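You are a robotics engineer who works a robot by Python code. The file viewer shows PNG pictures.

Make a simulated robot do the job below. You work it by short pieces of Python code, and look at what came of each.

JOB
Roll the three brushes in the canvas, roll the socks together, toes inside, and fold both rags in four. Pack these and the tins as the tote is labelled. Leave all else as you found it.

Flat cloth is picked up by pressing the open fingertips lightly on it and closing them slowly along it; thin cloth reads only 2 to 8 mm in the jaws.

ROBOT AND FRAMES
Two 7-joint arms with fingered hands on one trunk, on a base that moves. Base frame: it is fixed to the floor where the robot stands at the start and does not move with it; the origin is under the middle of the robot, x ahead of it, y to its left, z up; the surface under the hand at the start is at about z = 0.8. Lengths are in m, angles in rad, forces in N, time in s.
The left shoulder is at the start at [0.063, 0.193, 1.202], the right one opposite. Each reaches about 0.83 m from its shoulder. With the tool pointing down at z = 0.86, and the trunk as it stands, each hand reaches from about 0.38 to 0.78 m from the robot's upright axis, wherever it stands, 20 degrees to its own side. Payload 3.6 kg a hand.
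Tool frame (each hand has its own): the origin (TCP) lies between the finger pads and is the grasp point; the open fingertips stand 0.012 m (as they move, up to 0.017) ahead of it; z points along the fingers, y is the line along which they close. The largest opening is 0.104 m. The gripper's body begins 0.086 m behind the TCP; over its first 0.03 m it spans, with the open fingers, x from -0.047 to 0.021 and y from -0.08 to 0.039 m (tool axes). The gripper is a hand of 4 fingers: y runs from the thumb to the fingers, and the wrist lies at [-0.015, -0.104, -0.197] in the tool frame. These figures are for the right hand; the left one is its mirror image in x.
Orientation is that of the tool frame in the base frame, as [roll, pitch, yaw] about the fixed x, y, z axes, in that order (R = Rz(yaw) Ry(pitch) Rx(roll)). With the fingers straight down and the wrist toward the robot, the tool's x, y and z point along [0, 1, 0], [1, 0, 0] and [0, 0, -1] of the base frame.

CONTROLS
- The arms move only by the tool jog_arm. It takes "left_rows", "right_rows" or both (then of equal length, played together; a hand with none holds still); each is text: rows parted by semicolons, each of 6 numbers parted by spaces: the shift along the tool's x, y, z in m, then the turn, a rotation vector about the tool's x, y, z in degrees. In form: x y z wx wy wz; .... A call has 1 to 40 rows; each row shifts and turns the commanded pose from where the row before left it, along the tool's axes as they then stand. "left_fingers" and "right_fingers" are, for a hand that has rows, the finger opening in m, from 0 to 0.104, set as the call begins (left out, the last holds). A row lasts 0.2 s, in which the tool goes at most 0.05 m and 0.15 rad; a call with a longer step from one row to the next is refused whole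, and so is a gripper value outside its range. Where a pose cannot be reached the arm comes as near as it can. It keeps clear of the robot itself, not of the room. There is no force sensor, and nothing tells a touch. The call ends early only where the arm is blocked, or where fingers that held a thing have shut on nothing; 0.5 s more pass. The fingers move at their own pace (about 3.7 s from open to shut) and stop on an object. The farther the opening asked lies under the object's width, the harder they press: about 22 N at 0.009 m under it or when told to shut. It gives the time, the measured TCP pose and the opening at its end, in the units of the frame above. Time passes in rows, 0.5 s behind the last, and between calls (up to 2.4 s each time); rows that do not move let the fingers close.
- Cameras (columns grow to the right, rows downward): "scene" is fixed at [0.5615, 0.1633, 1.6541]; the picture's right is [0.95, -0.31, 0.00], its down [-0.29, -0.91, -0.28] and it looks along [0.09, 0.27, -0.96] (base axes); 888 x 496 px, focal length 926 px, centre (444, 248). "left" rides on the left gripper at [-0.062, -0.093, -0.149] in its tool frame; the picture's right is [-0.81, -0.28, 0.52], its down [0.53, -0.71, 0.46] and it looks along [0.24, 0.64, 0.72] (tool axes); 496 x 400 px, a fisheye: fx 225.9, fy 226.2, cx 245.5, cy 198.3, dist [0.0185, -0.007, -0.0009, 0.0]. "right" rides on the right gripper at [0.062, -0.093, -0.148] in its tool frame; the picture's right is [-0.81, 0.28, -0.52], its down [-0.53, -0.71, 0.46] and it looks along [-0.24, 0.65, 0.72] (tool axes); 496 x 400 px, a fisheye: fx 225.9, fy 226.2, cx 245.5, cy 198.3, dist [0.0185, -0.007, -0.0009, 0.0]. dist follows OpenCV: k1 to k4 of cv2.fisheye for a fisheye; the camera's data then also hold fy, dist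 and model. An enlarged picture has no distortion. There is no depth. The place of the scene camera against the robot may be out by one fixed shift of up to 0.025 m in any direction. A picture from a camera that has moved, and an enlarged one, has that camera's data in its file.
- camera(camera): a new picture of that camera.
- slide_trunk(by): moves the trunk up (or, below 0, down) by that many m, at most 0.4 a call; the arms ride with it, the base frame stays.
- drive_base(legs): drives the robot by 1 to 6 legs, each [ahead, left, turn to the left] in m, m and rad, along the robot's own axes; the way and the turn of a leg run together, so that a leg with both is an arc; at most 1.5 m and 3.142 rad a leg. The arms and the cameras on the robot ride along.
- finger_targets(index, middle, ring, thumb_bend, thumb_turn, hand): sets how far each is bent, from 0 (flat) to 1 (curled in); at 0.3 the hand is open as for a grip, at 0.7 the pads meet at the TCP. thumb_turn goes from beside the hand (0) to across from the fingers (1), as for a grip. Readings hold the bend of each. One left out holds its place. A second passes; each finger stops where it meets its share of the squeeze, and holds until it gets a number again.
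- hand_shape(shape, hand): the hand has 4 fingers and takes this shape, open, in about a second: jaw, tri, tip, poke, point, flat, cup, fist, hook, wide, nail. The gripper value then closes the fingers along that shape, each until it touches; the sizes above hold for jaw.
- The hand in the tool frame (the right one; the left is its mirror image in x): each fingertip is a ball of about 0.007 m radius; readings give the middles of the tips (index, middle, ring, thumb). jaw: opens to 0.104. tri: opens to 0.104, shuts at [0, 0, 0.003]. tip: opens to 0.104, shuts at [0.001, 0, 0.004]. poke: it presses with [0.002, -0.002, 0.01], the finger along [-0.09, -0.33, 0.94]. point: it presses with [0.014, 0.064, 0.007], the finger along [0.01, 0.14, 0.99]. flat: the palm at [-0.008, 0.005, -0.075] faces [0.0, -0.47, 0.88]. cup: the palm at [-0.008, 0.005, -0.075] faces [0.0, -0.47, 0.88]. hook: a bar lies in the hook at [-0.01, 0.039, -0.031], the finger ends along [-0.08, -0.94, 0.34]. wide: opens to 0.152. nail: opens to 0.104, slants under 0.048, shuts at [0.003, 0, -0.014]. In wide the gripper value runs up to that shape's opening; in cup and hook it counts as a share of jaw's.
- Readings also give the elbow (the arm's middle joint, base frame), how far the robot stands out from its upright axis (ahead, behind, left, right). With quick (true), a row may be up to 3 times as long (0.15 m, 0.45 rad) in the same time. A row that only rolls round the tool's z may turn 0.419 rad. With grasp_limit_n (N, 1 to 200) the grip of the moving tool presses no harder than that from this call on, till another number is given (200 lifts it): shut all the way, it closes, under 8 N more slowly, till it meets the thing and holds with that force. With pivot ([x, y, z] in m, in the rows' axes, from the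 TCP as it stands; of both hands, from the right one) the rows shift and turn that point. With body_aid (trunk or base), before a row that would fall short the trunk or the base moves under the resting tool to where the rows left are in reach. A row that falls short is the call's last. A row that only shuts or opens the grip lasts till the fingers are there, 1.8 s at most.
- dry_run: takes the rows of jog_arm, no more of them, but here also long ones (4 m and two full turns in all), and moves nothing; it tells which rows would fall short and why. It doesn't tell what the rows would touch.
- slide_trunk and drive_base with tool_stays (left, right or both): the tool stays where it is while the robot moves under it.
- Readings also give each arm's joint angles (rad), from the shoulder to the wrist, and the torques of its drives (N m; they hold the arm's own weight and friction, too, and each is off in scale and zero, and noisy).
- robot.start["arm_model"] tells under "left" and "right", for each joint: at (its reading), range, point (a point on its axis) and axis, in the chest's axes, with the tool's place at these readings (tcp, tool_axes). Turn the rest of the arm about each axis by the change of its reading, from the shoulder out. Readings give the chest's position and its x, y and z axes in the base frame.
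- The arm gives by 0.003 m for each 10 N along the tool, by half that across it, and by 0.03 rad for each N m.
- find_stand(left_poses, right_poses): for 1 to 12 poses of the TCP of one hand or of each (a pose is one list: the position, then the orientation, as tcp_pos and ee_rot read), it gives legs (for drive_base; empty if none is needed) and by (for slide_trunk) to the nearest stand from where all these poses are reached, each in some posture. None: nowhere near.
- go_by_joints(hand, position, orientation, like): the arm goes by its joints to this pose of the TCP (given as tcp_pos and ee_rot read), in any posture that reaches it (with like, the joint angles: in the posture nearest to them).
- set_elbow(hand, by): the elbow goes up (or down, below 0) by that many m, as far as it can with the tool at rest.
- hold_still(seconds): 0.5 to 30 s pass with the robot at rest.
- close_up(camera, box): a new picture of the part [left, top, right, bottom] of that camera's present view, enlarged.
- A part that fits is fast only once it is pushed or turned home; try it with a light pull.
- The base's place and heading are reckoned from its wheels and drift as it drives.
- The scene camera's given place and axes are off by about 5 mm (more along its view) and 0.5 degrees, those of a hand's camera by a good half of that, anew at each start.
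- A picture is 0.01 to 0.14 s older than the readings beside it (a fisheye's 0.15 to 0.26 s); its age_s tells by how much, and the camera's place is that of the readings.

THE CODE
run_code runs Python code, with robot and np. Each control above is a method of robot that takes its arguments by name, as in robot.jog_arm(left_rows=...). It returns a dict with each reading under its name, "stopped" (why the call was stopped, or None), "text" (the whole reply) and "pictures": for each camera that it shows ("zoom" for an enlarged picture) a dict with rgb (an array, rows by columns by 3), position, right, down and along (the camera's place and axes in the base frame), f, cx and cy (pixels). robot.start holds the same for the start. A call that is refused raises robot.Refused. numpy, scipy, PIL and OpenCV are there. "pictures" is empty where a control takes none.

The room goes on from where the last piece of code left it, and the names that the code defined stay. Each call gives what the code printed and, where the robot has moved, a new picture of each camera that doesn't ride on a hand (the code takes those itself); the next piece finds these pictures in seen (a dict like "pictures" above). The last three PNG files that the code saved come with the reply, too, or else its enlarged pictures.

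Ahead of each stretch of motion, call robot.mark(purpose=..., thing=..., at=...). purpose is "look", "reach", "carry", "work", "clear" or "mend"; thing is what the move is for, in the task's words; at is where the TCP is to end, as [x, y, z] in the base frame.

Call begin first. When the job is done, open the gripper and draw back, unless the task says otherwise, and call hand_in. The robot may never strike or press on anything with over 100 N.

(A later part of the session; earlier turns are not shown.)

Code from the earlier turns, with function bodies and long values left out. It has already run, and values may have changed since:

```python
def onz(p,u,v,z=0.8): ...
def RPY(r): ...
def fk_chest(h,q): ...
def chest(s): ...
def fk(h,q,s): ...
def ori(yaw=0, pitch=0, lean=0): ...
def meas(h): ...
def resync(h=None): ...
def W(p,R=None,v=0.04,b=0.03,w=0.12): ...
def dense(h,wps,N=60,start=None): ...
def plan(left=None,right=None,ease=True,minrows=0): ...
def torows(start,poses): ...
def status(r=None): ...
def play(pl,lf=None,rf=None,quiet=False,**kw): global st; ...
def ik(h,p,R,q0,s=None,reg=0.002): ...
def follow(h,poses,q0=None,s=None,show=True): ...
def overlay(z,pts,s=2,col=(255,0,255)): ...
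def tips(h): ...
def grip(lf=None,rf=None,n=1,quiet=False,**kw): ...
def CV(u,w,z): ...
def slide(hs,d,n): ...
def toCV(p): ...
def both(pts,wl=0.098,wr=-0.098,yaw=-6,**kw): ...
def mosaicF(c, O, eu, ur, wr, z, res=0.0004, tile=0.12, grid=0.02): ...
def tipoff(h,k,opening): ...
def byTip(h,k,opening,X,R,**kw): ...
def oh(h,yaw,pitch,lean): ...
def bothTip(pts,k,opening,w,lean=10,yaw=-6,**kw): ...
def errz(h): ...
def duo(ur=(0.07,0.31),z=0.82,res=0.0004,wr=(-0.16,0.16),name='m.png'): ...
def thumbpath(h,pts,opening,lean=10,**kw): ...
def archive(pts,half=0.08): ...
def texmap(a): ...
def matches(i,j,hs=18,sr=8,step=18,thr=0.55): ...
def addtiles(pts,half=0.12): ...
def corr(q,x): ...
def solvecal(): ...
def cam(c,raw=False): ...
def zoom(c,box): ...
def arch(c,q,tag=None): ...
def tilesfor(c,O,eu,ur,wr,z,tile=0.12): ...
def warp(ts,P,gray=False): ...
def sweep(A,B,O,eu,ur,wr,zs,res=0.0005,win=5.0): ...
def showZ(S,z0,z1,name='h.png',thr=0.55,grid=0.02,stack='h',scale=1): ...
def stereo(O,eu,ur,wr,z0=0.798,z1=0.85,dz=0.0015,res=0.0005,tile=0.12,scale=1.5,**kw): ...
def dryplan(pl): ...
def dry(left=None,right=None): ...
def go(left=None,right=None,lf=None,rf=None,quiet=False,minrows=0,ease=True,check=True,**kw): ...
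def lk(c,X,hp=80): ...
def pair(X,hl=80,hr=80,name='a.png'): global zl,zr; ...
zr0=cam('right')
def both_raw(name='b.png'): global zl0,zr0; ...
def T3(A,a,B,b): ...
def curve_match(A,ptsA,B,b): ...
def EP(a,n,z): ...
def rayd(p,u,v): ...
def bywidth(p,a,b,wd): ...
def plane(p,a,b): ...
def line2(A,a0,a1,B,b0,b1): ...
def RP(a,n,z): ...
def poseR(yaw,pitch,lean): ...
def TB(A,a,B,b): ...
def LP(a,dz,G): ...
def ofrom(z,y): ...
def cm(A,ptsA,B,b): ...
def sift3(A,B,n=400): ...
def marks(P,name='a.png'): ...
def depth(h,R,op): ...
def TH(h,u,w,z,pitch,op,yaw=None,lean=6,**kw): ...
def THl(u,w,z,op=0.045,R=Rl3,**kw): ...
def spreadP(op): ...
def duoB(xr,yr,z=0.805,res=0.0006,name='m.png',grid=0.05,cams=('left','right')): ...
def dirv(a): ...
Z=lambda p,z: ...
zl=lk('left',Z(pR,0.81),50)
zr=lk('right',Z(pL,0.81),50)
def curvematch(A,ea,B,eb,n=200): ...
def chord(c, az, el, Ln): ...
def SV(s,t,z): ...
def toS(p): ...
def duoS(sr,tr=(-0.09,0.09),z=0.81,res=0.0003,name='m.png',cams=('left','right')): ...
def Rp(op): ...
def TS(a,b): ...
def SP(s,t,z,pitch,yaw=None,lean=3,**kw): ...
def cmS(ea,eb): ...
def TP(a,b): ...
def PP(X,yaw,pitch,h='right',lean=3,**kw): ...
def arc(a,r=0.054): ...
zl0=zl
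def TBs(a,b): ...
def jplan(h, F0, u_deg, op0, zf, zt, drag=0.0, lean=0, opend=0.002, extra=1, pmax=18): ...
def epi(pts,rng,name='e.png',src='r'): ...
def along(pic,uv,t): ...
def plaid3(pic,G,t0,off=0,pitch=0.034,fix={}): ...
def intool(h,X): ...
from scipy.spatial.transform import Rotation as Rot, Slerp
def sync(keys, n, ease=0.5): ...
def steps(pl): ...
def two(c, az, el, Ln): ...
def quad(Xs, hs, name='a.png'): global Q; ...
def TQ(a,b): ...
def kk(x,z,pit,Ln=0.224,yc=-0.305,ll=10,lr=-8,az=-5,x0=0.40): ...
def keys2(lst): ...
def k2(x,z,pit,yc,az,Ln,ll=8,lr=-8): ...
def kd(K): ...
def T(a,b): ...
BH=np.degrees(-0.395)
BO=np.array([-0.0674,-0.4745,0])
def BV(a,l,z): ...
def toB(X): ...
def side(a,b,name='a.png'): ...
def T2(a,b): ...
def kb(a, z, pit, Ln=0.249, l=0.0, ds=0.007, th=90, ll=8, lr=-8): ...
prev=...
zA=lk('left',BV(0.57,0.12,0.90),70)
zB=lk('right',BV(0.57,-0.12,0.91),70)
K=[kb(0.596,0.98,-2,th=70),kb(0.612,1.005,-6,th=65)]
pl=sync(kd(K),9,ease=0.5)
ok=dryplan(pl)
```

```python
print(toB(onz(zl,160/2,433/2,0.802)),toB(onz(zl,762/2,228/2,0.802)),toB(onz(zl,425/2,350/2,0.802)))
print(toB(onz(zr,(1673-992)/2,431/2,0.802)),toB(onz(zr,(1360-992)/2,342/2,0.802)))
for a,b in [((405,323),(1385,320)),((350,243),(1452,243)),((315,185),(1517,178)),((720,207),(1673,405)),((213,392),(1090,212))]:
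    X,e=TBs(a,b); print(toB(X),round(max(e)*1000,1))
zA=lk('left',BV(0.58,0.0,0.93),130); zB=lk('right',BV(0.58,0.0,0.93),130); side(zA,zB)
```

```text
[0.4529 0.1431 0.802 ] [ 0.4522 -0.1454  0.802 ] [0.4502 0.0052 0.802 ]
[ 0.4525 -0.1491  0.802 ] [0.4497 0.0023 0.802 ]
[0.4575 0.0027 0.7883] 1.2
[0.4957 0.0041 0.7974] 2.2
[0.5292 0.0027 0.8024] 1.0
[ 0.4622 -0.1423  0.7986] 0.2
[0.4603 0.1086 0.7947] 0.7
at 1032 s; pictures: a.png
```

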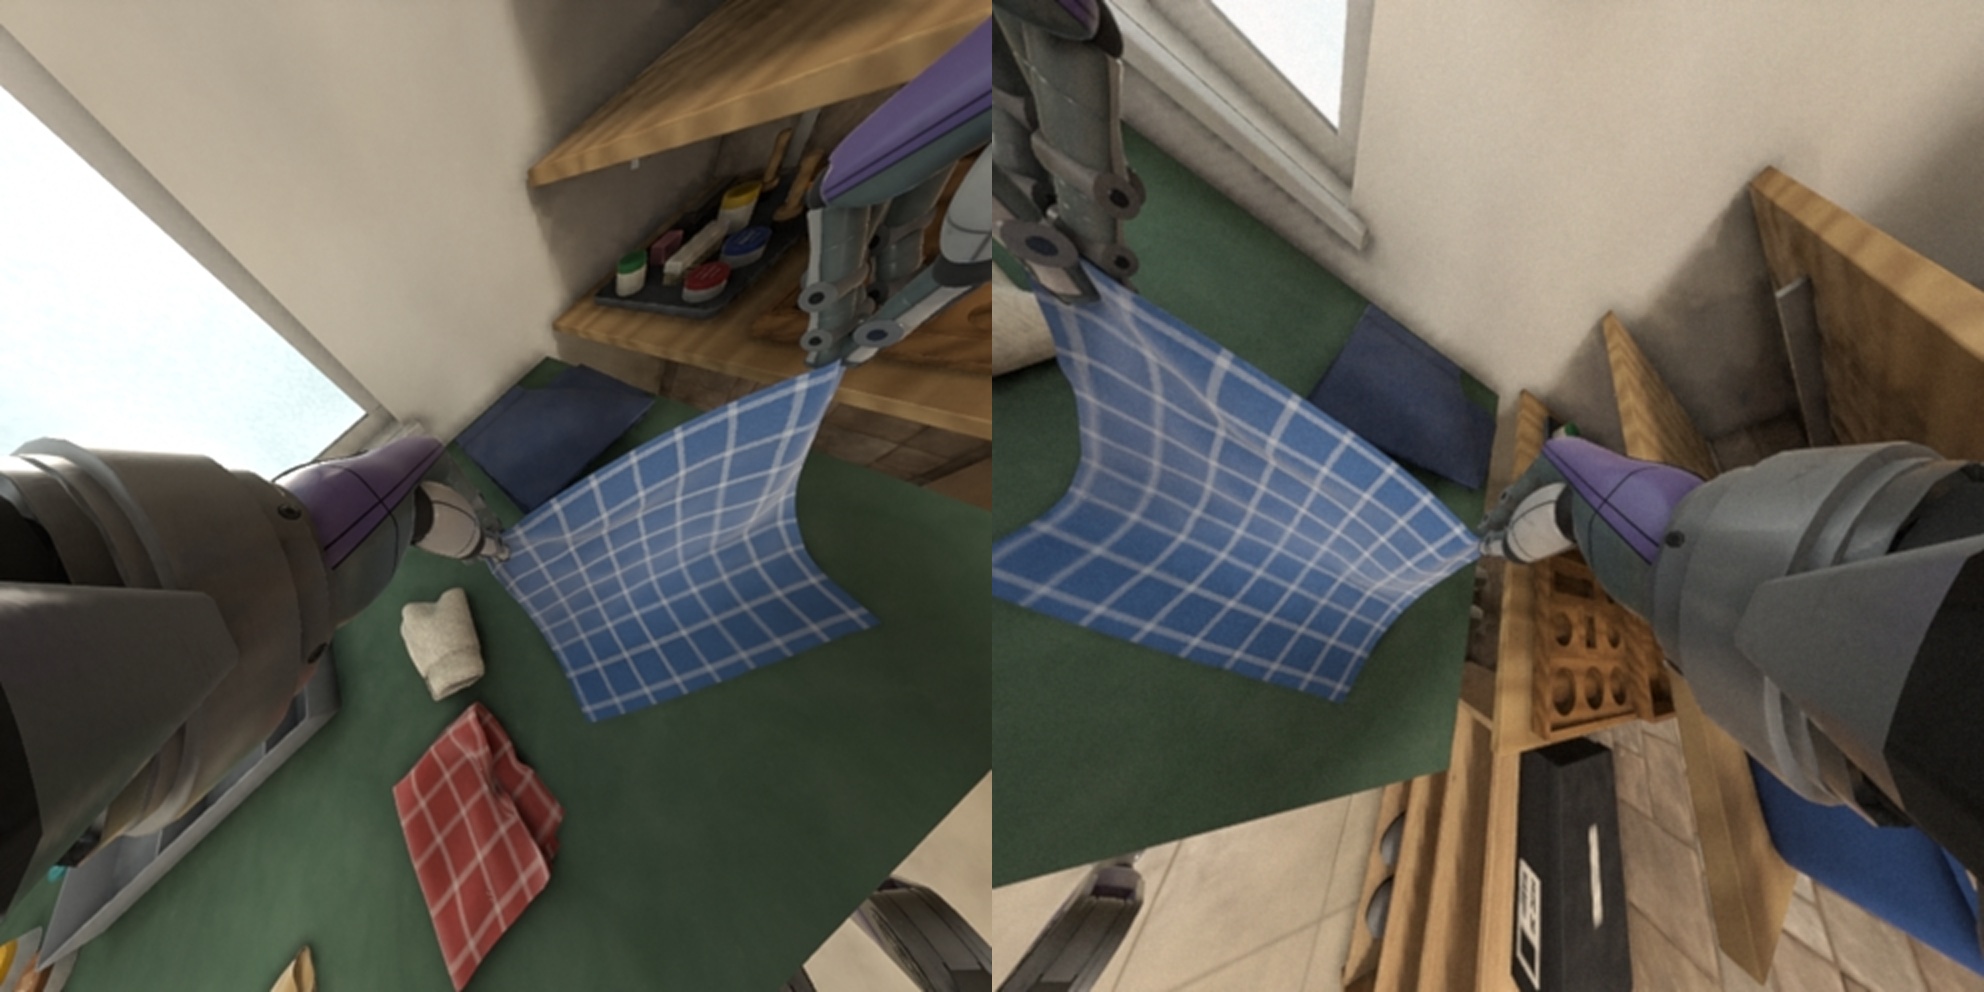

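```python
K=[kb(0.607,0.968,2,l=-0.001,th=80),kb(0.592,0.94,12,l=-0.002,th=95),kb(0.563,0.913,22,l=-0.003,th=120),kb(0.53,0.879,30,l=-0.004,th=140),kb(0.497,0.848,37,l=-0.004,th=160),kb(0.468,0.826,42,0.250,l=-0.004,th=178)]
pl=sync(kd(K),24,ease=0.35); steps(pl); ok=dryplan(pl); print(ok)
if ok:
    robot.mark(purpose='work',thing='blue rag, first fold',at=list(map(float,pl['right'][-1][0])))
    try: play(pl)
    except Exception as e: print(e)
    both_raw()
    pair(BV(0.48,0,0.815),90,90)
```

```text
left max step 0.0137 max rot 0.052
right max step 0.0151 max rot 0.052
dist [0.249 0.25  0.25  0.249 0.249 0.249 0.249 0.249 0.249 0.249 0.249 0.249 0.249 0.249 0.249 0.249 0.249 0.249 0.249 0.25  0.25  0.25  0.25  0.25 ]
True
left: p=[ 0.4175 -0.5462  0.8253] err=[-0.1 -0.6 -0.5]mm 0.3deg open=0.0 q=[ 1.5   0.78 -2.15  2.02 -0.74 -1.43  2.22]
right: p=[ 0.3092 -0.771   0.8266] err=[ 0.7 -0.   0.4]mm 0.3deg open=0.0 q=[ 1.29  0.72 -1.91  2.05 -0.69 -1.64  1.86]
t 1037.5 stopped None chest [-0.0276, -0.491, 1.2106] base [-0.0673, -0.4747, -0.395]
right pic starts at col 992 (992, 992, 3) (992, 992, 3)
at 1039 s; pictures: scene, b.png, a.png
```

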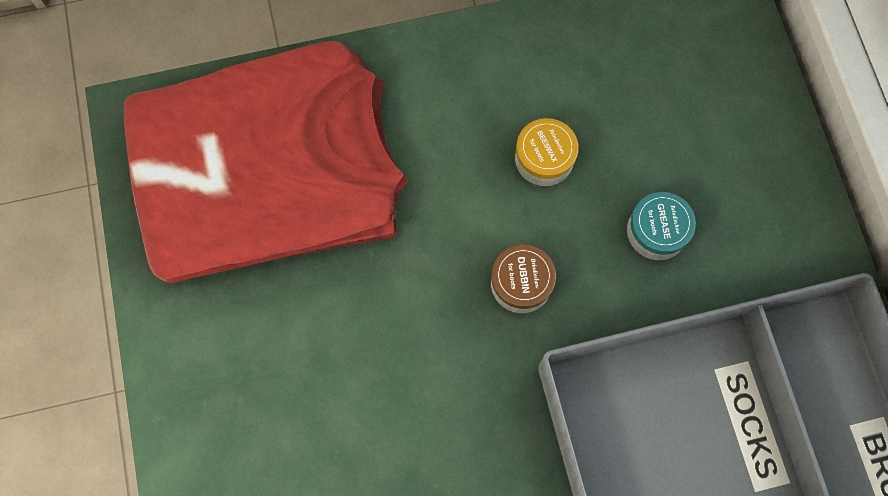

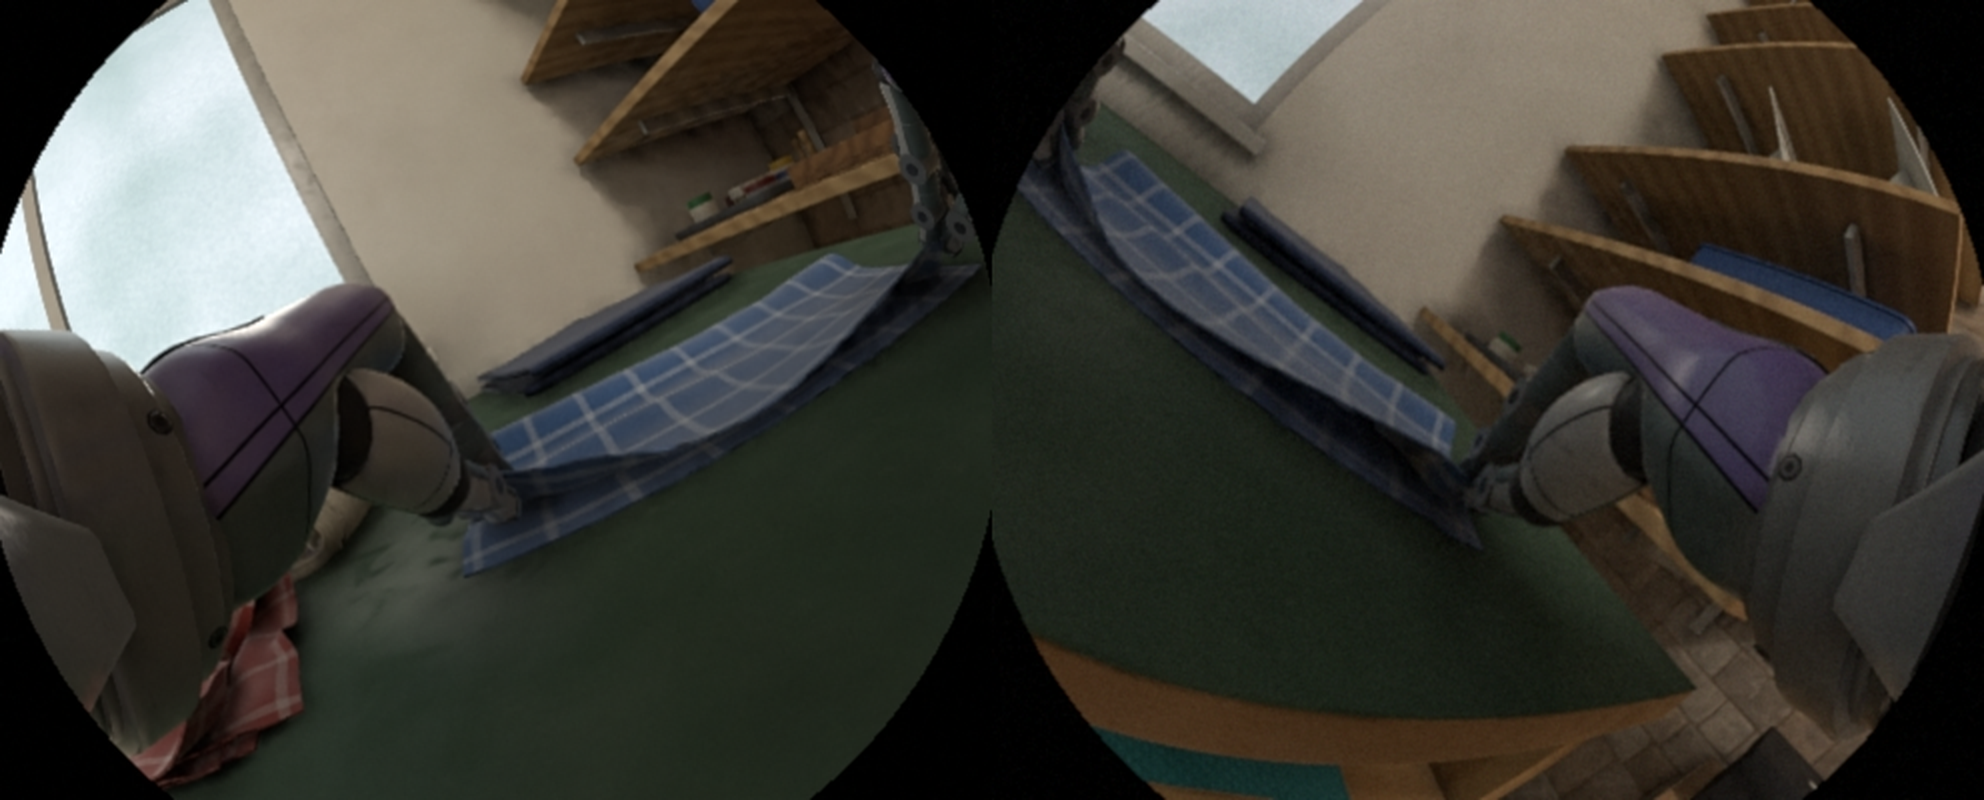

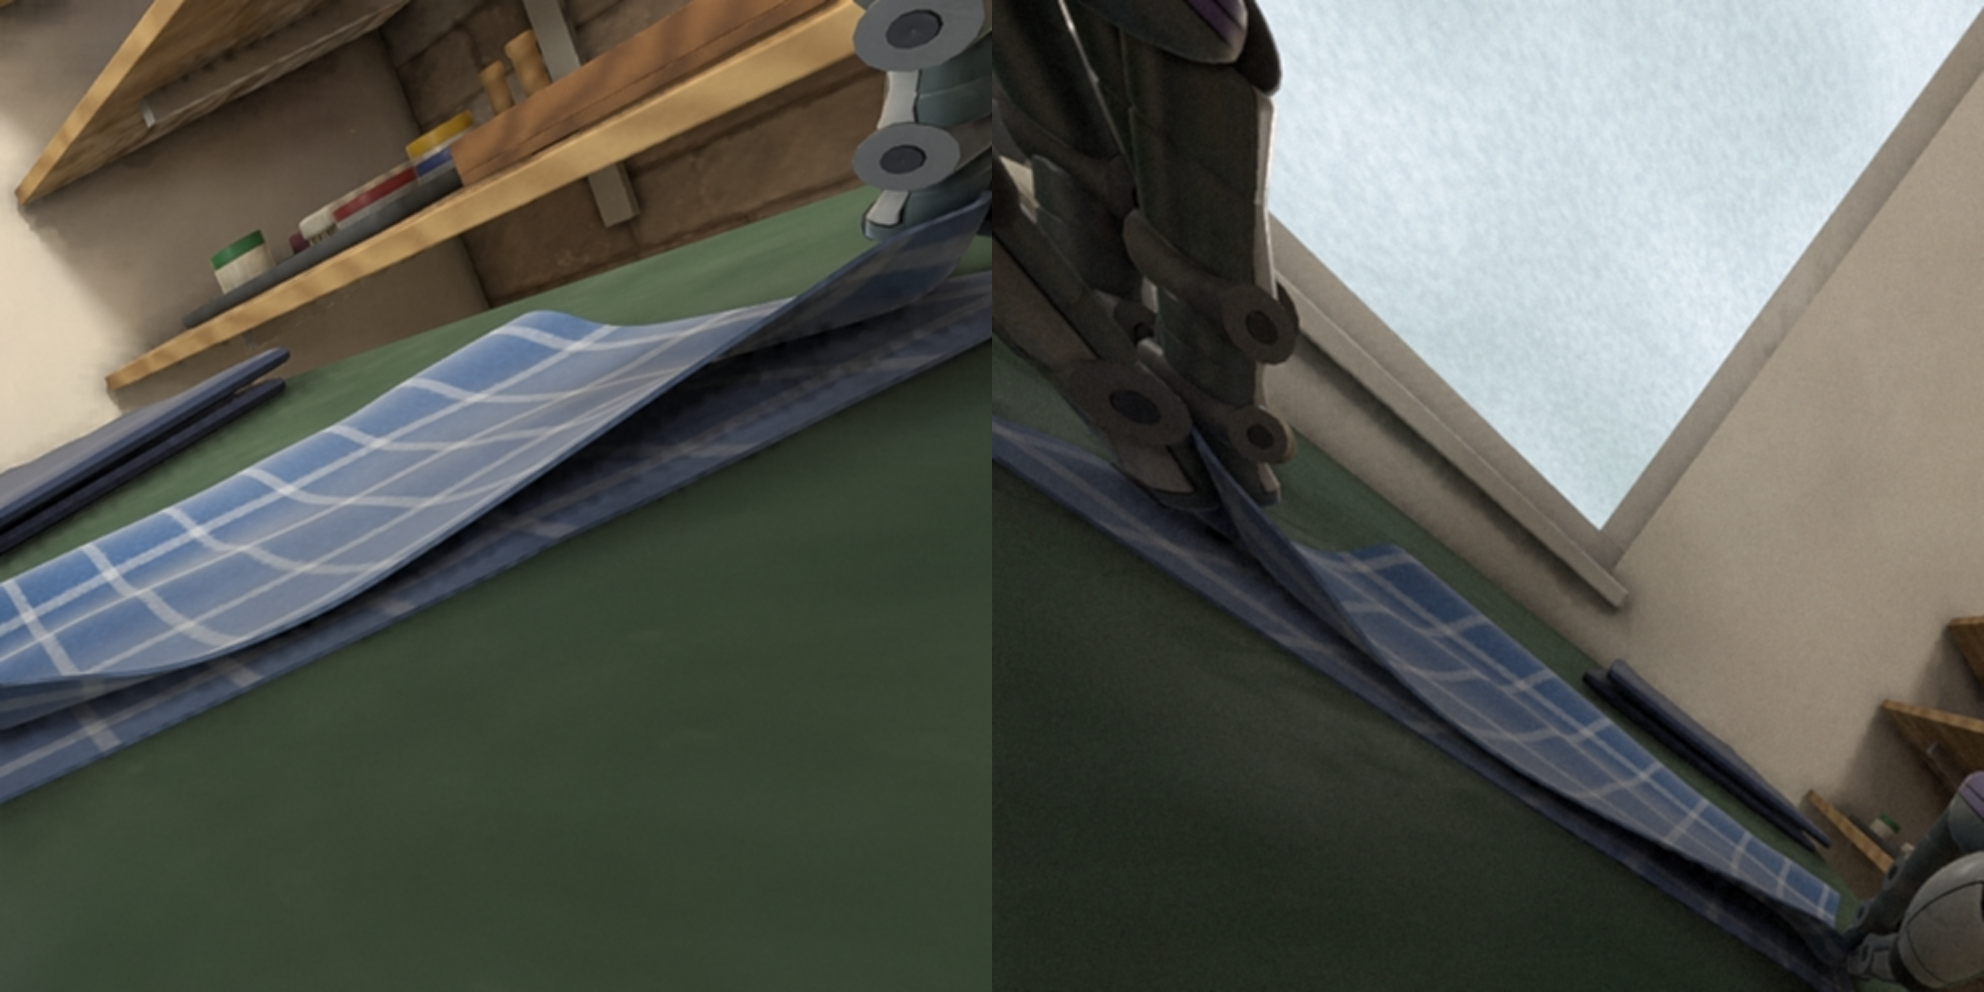

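```python
print(toB(onz(zl0,465/2,575/2,0.802)),toB(onz(zr0,(1482-992)/2,548/2,0.802)))
a1,b1=kb(0.434,0.833,42,0.256,l=-0.004,th=178)
wl=[W(BV(0.46,0.175,0.885),oh('left',BH-25,28,6)),W(BV(0.545,0.215,0.875),oh('left',BH-88,36,0))]
wr=[W(BV(0.47,-0.10,0.90),oh('right',BH+3,25,5)),W(BV(0.585,0.03,0.885),oh('right',BH,4,8))]
robot.mark(purpose='clear',thing='blue rag',at=list(map(float,b1['p'])))
try: grip(lf=0.017,rf=0.017,quiet=True)
except Exception as e: print(e)
go(left=[a1],right=[b1],quiet=True)
robot.mark(purpose='reach',thing='blue rag, fold',at=list(map(float,wr[-1]['p'])))
try: go(left=wl,right=wr,lf=0.036,rf=0.036)
except Exception as e: print(e)
both_raw()
pair(BV(0.54,0.09,0.805),85,85)
```

```text
[0.4548 0.1443 0.802 ] [ 0.4603 -0.1511  0.802 ]
left: p=[ 0.5186 -0.4863  0.8749] err=[ 0.2 -0.5 -0.1]mm 0.3deg open=0.0355 q=[ 1.39  0.67 -1.01  0.67 -0.7   1.53  1.29]
right: p=[ 0.4852 -0.6723  0.8847] err=[ 1.1 -0.4 -0.3]mm 0.3deg open=0.0357 q=[ 1.72  0.35 -1.6   1.58  0.6  -1.15  1.48]
t 1046.7 stopped None chest [-0.0276, -0.4911, 1.2106] base [-0.0673, -0.4747, -0.395]
right pic starts at col 992 (992, 992, 3) (992, 992, 3)
at 1047 s; pictures: scene, b.png, a.png
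```

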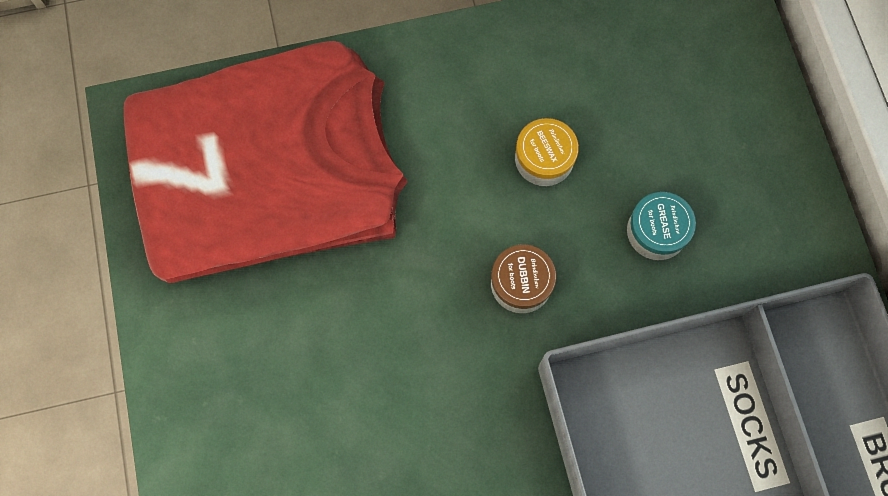

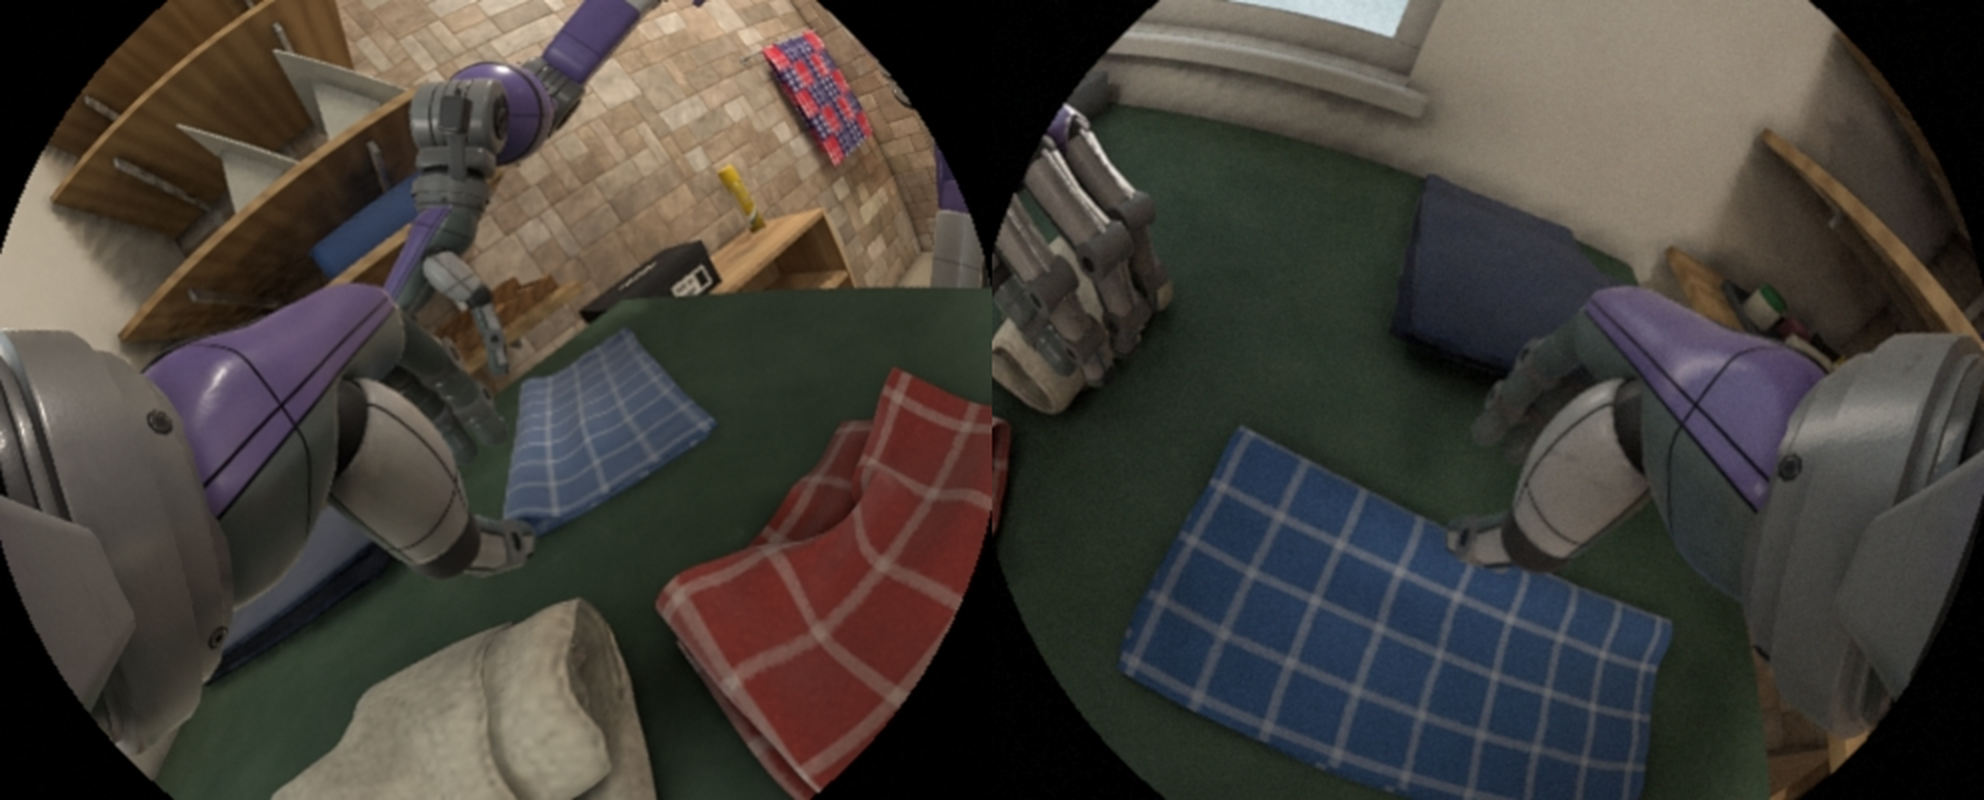

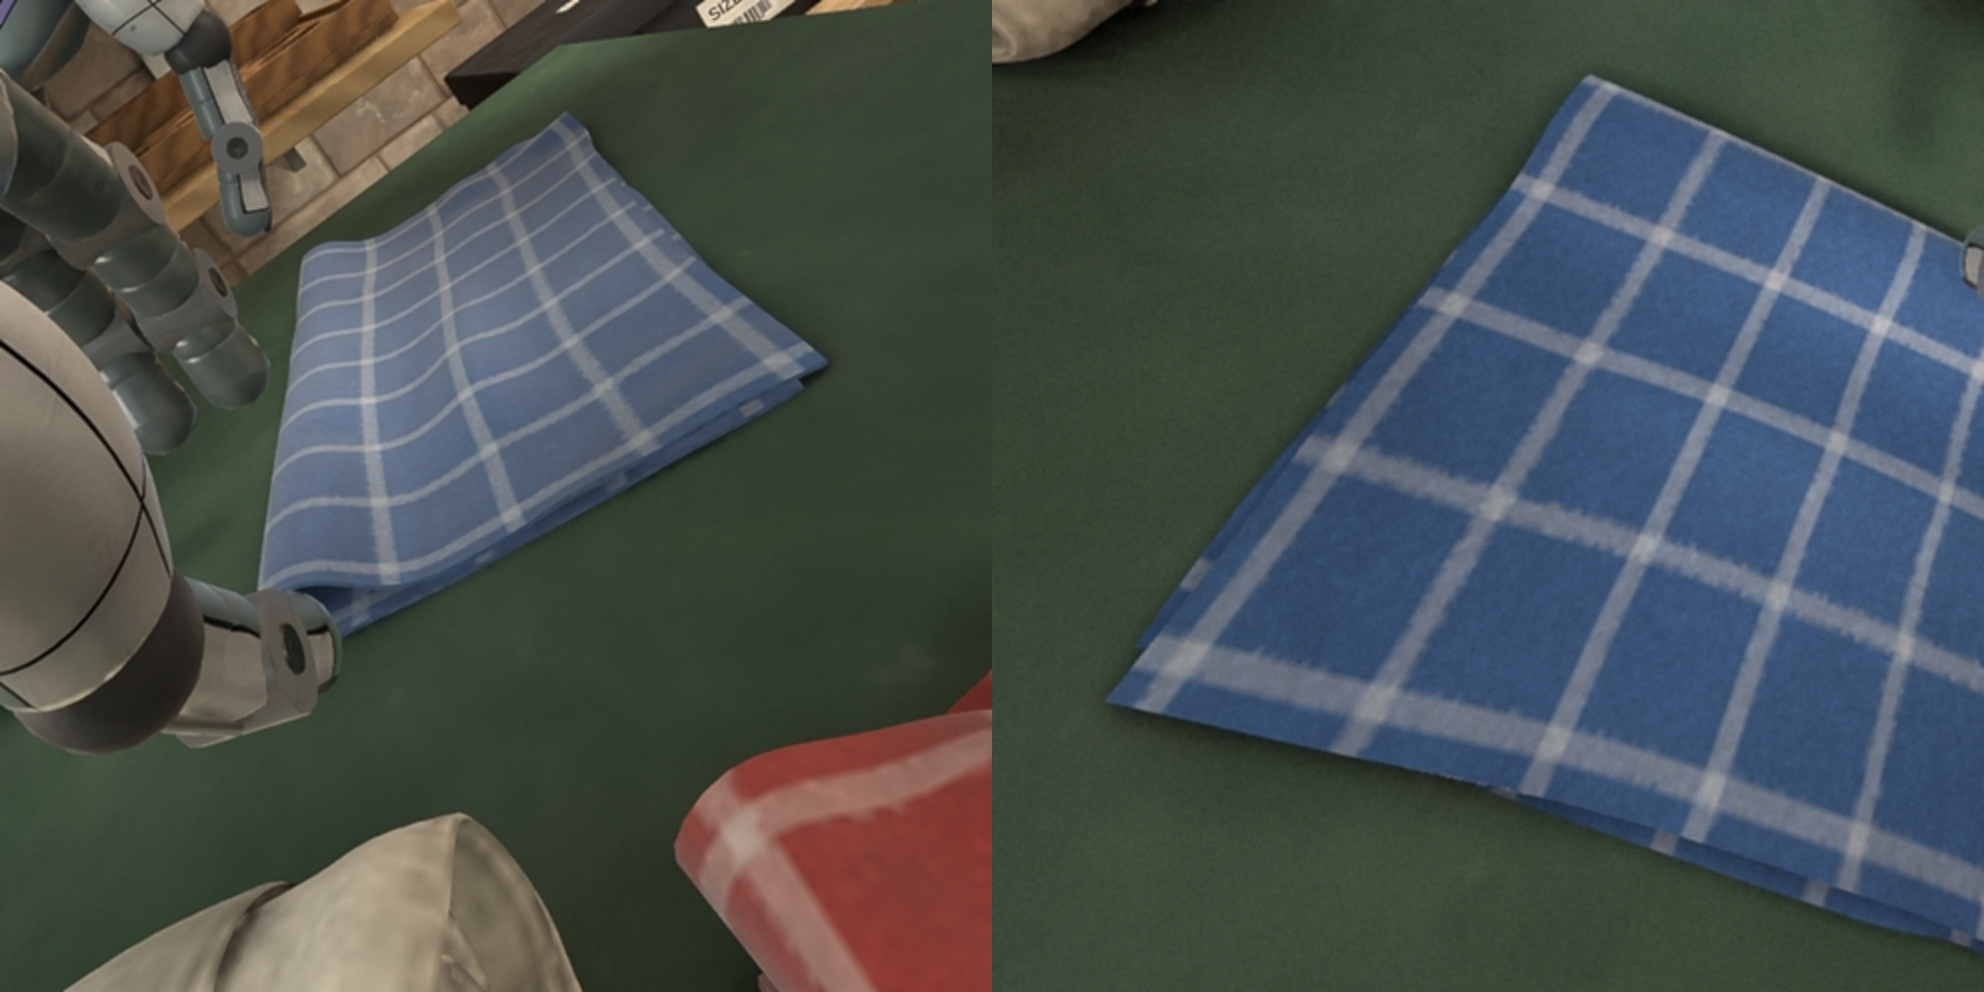

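```python
for a,b in [((828,364),(1107,702)),((778,362),(1185,660)),((388,568),(1538,190)),((378,501),(1660,235)),((373,447),(1773,280)),((512,521),(1448,303)),((268,590),(1606,88)),((272,520),(1715,135)),((278,470),(1820,183)),((284,422),(1918,228))]:
    X,e=TBs(a,b); print(a,toB(X),round(max(e)*1000,1))
print(toB(onz(zl,803/2,387/2,0.802)),toB(onz(zl,400/2,607/2,0.802)))
print(np.round([toB(t) for t in tips('right')],3),np.round([toB(t) for t in tips('left')],3))
for yw,pe in ((-90,-45),(-75,-40)):
    wl=[PP(BV(0.53,0.125,0.818),BH-90,38,'left',0),PP(BV(0.53,0.09,0.90),BH-90,20,'left',0),PP(BV(0.53,0.0,0.935),BH-90,-5,'left',0),PP(BV(0.53,-0.07,0.885),BH+yw,-30,'left',0),PP(BV(0.53,-0.128,0.828),BH+yw,pe,'left',0)]
    wr=[W(BV(0.50,-0.30,0.95),oh('right',BH+30,5,10),v=0.05)]
    pl=plan(wl,wr,True,0); print(len(pl['left']),dryplan(pl))
print(robot.start['arm_model']['left']['range'])
```

```text
(828, 364) [0.4474 0.1415 0.8023] 0.4
(778, 362) [0.4553 0.1349 0.8046] 0.4
(388, 568) [0.5569 0.1407 0.8082] 0.3
(378, 501) [0.5594 0.1061 0.808 ] 0.4
(373, 447) [0.5613 0.0716 0.8073] 0.6
(512, 521) [0.5247 0.1408 0.8038] 0.2
(268, 590) [0.5864 0.1415 0.8192] 1.2
(272, 520) [0.588  0.1075 0.8196] 1.1
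(278, 470) [0.5903 0.0729 0.8171] 0.8
(284, 422) [0.591  0.0386 0.817 ] 0.9
[0.4541 0.1445 0.802 ] [0.5574 0.1486 0.802 ]
[[0.611 0.036 0.883]
 [0.611 0.02  0.881]
 [0.612 0.003 0.883]
 [0.561 0.03  0.88 ]] [[0.54  0.192 0.887]
 [0.557 0.192 0.887]
 [0.574 0.195 0.89 ]
 [0.545 0.234 0.858]]
DRY: ['left hand would fall short: row 15, 16 (row 15: joint 2 at its end (1 is at the shoulder); short by 0.022 m and 0.07 rad; no clear posture reaches the last pose from here; it does with the base 0.0 m ahead and -0.1 to the left and the trunk moved by -0.15; with body_aid the robot looks for a place from which the rows are in reach)']
16 False
DRY: ['left hand would fall short: row 15, 16 (row 15: joint 2 at its end (1 is at the shoulder); short by 0.015 m and 0.035 rad; the last pose is in reach with the trunk moved by -0.2 m; with body_aid the robot looks for a place from which the rows are in reach)']
16 False
[[-1.15192, 2.96706], [-0.40143, 2.56563], [-2.56563, 2.56563], [0.03491, 2.51327], [-2.86234, 2.86234], [-2.00713, 2.00713], [-3.00197, 3.00197]]
at 1047 s; pictures: scene
```

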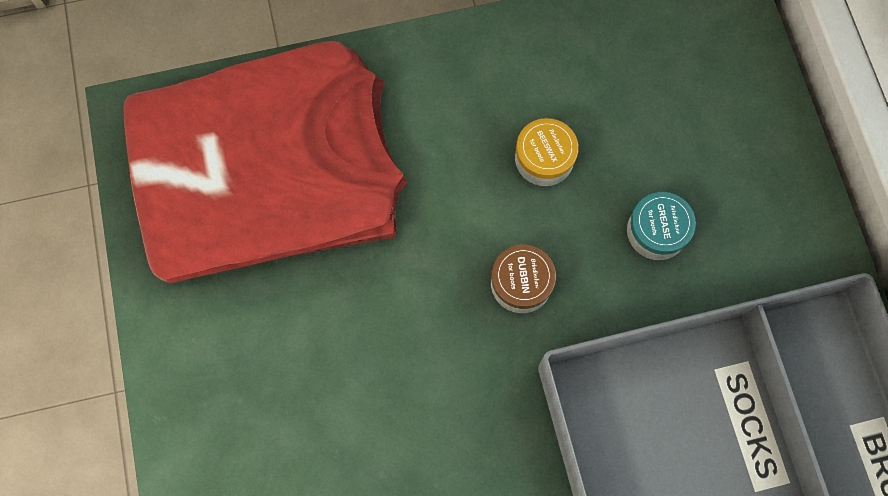

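```python
Rg=oh('right',BH-2,2,8); Pg=BV(0.586,0.047,0.8148)
robot.mark(purpose='reach',thing='blue rag, fold',at=list(map(float,Pg)))
RL=oh('left',BH-90,38,0)
go(right=[W(Pg+[0,0,0.022],Rg,v=0.02),W(Pg,Rg,v=0.01)],left=[byTip('left','thumb',0.036,BV(0.548,0.195,0.835),RL,v=0.012)],rf=0.032,quiet=True)
robot.mark(purpose='work',thing='blue rag, fold',at=list(map(float,Pg)))
grip(rf=0.0,grasp_limit_n=15)
pair(BV(0.57,0.07,0.81),50,75)
```

```text
left: p=[ 0.507  -0.5227  0.8525] err=[ 0.6 -0.5 -0.6]mm 0.4deg open=0.0355 q=[ 1.4   0.54 -1.02  0.52 -0.71  1.56  1.21]
right: p=[ 0.4919 -0.6573  0.8156] err=[ 0.3 -0.7  0.8]mm 0.1deg open=0.0 q=[ 1.61  0.24 -1.64  1.38  0.52 -1.07  1.53]
t 1051.2 stopped None chest [-0.0279, -0.491, 1.211] base [-0.0673, -0.4747, -0.395]
right pic starts at col 992 (992, 992, 3) (992, 992, 3)
at 1052 s; pictures: scene, a.png
```

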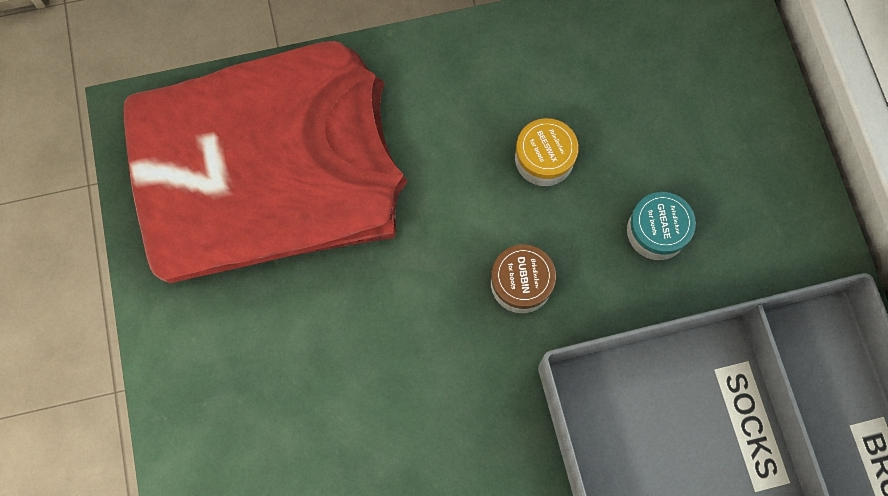

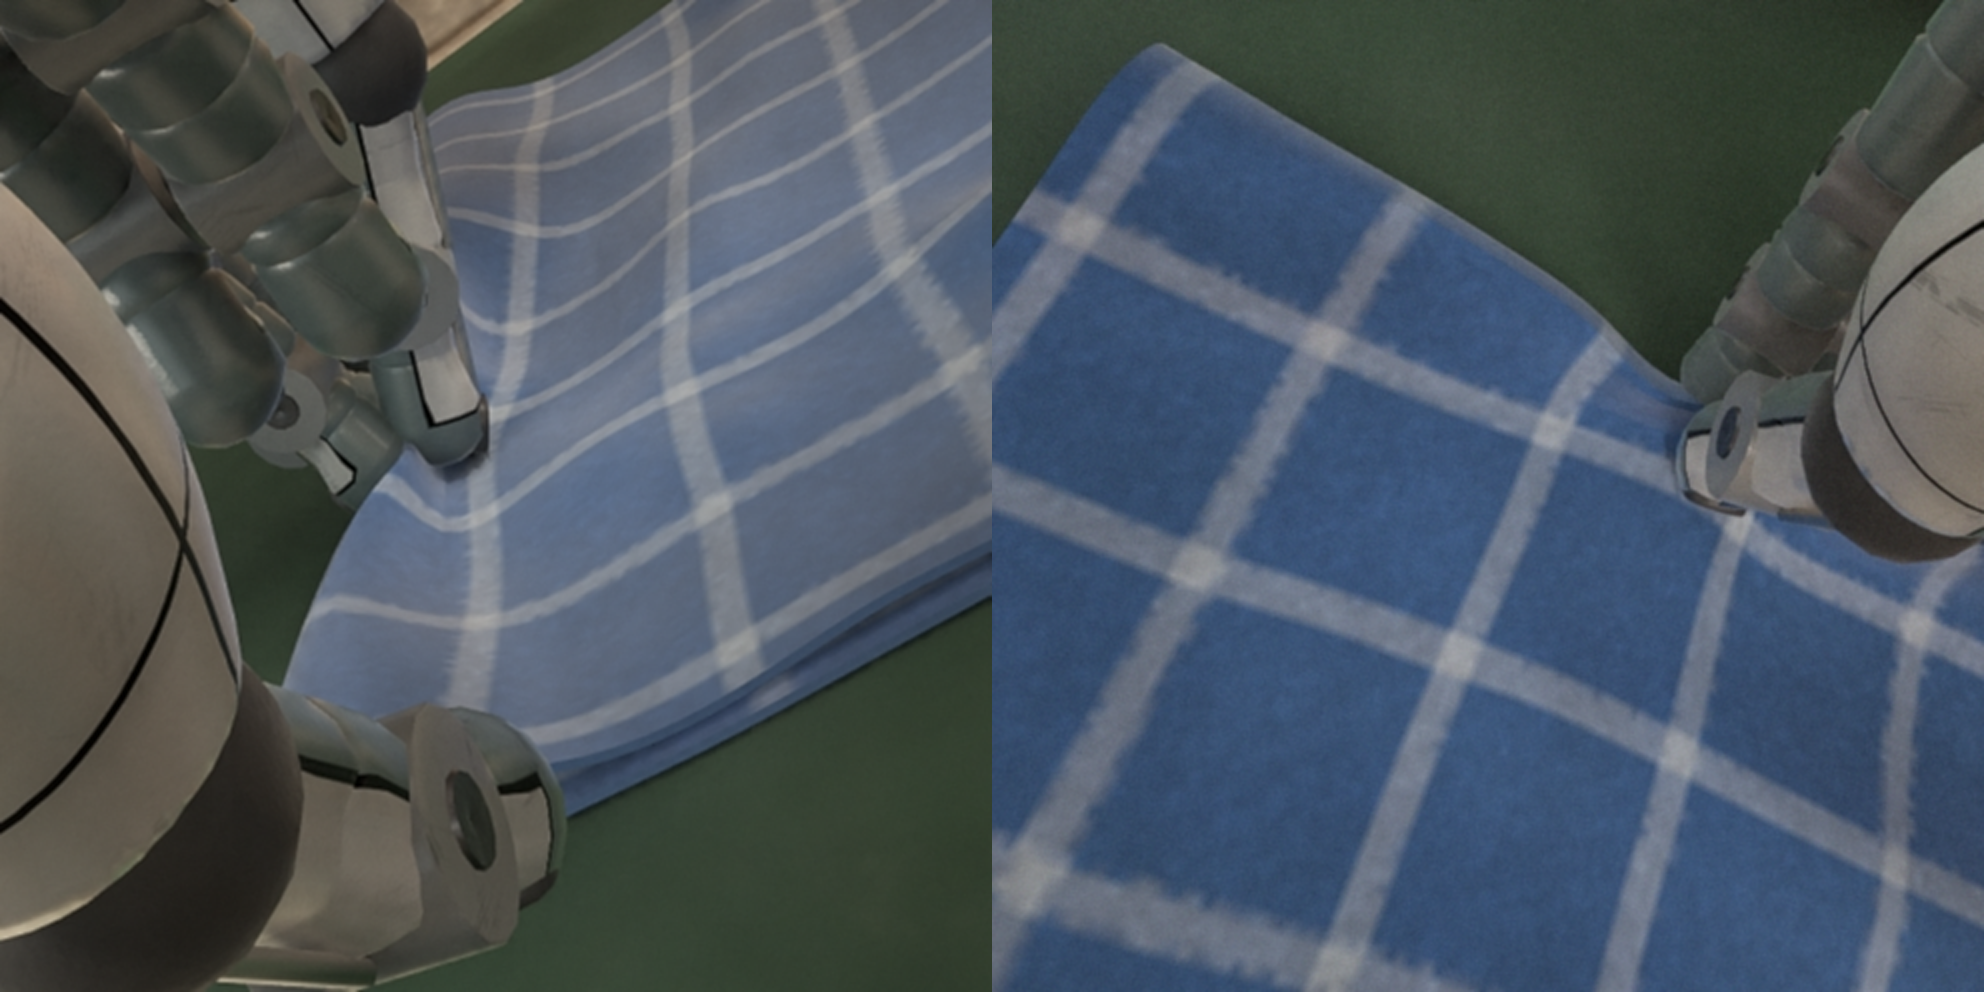

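```python
w=W(BV(0.581,0.047,0.84),oh('right',BH-2,2,16),v=0.01)
robot.mark(purpose='work',thing='blue rag, fold',at=list(map(float,w['p'])))
try: go(right=[w])
except Exception as e: print(e)
pair(BV(0.57,0.07,0.815),55,75)
```

```text
left: p=[ 0.5072 -0.5226  0.8525] err=[ 0.8 -0.4 -0.6]mm 0.4deg open=0.0355 q=[ 1.4   0.54 -1.02  0.52 -0.71  1.56  1.21]
right: p=[ 0.4874 -0.6558  0.84  ] err=[ 0.5 -1.1  0. ]mm 0.2deg open=0.0 q=[ 1.6   0.34 -1.58  1.5   0.53 -1.    1.57]
t 1052.7 stopped None chest [-0.0277, -0.491, 1.211] base [-0.0673, -0.4747, -0.395]
right pic starts at col 992 (992, 992, 3) (992, 992, 3)
at 1053 s; pictures: scene, a.png
```

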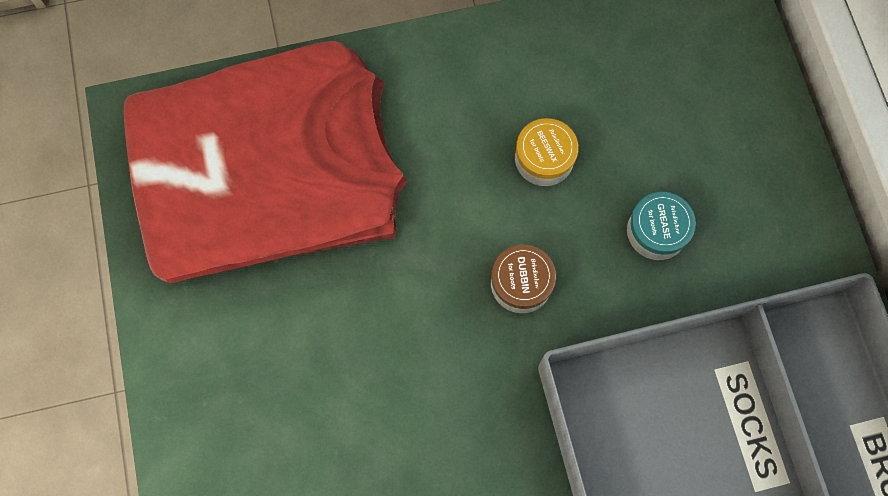

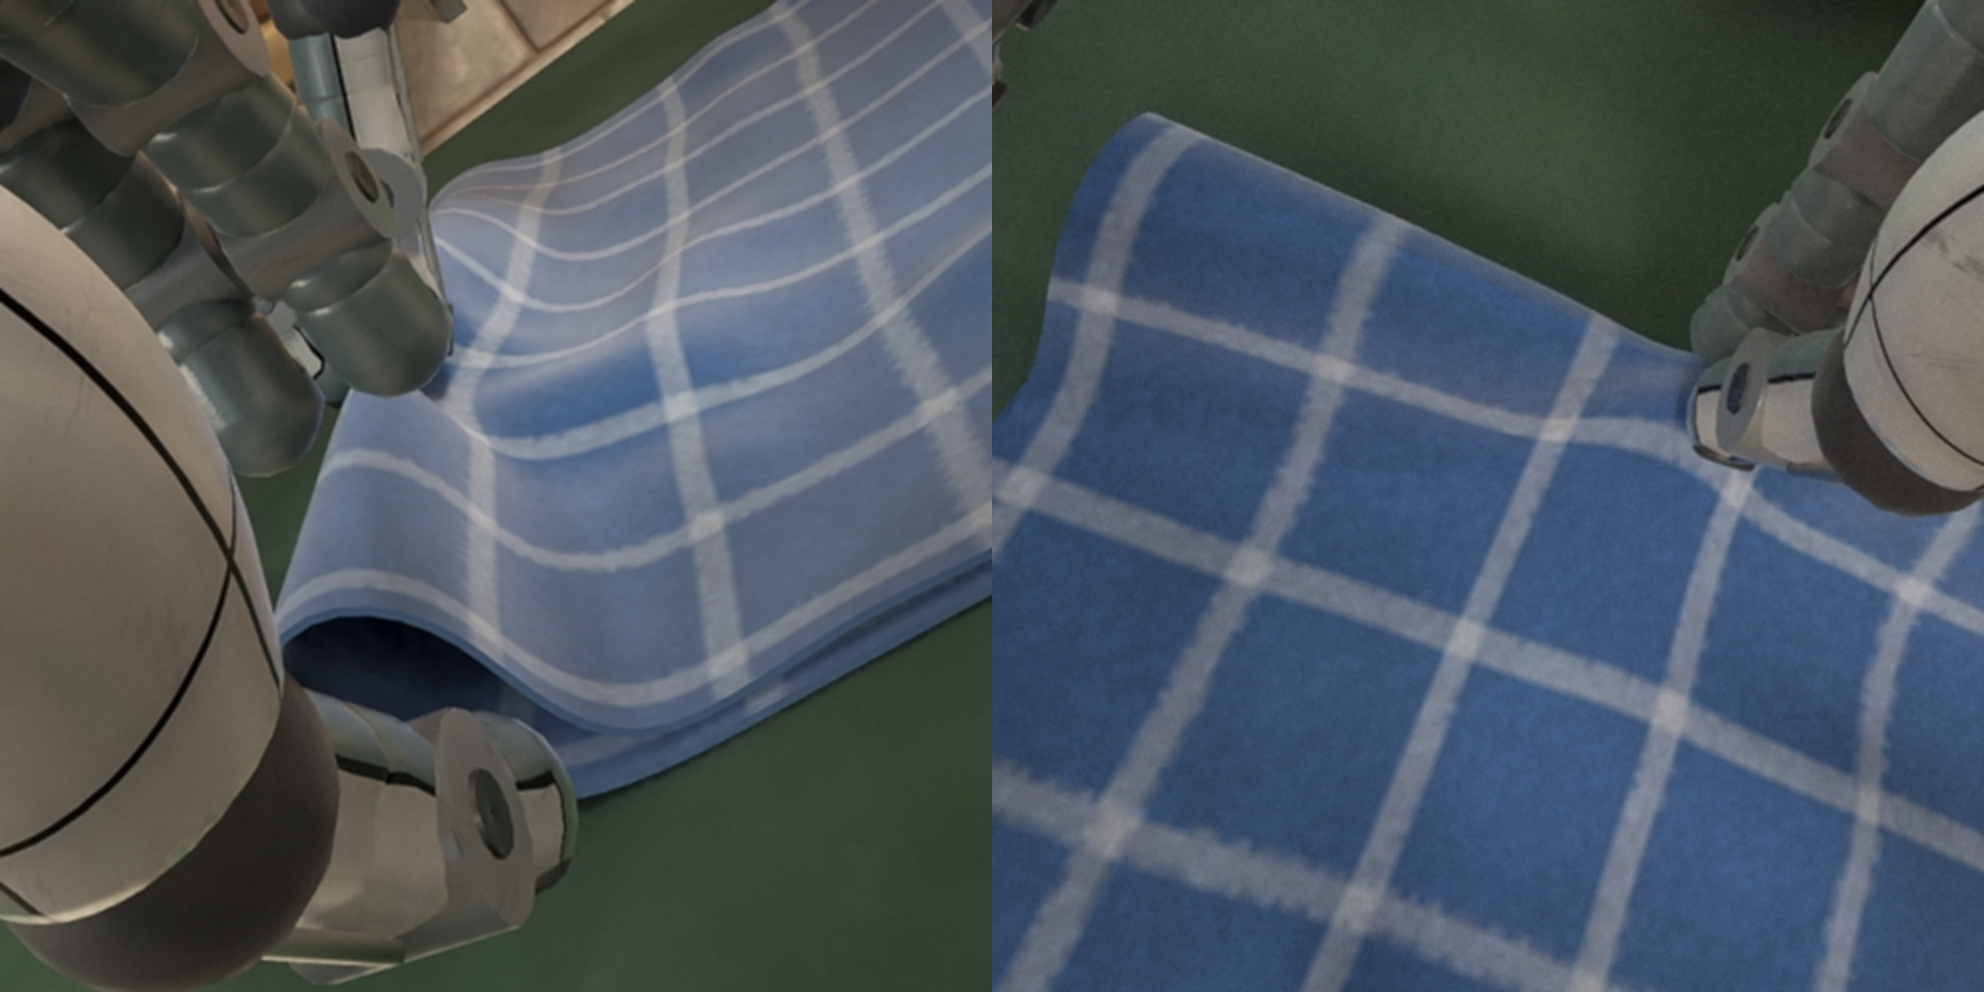

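```python
def rollL(R,deg): return Rot.from_rotvec(-np.radians(deg)*dirv(BH+90)).as_matrix()@R
RL=rollL(oh('left',BH-90,34,0),25); print(np.round([toB(BO+RL[:,i])[:2].tolist()+[RL[2,i]] for i in range(3)],2))
w=W(BV(0.570,0.045,0.865),oh('right',BH-2,2,24),v=0.01)
wl=byTip('left','thumb',0.055,BV(0.555,0.222,0.832),RL,v=0.012)
robot.mark(purpose='work',thing='blue rag, fold',at=list(map(float,w['p'])))
try: go(right=[w],left=[wl],lf=0.055)
except Exception as e: print(e)
pair(BV(0.555,0.12,0.825),55,70)
print(np.round([toB(t) for t in tips('left')],3),zl['position'])
```

```text
[[ 0.91  0.    0.42]
 [-0.24 -0.83  0.51]
 [ 0.35 -0.56 -0.75]]
left: p=[ 0.5122 -0.5064  0.8521] err=[ 1.  -1.6  0.1]mm 0.1deg open=0.0529 q=[ 1.2   0.77 -0.91  0.99 -0.72  1.26  0.92]
right: p=[ 0.4764 -0.6532  0.8644] err=[ 0.4 -0.9 -0.6]mm 0.2deg open=0.0 q=[ 1.58  0.44 -1.54  1.63  0.52 -0.92  1.64]
t 1054.3 stopped None chest [-0.0279, -0.4911, 1.2115] base [-0.0673, -0.4747, -0.395]
right pic starts at col 992 (992, 992, 3) (992, 992, 3)
[[0.535 0.163 0.864]
 [0.55  0.163 0.871]
 [0.564 0.165 0.881]
 [0.556 0.221 0.833]] [ 0.49197784 -0.32504542  0.8905324 ]
at 1054 s; pictures: scene, a.png
```

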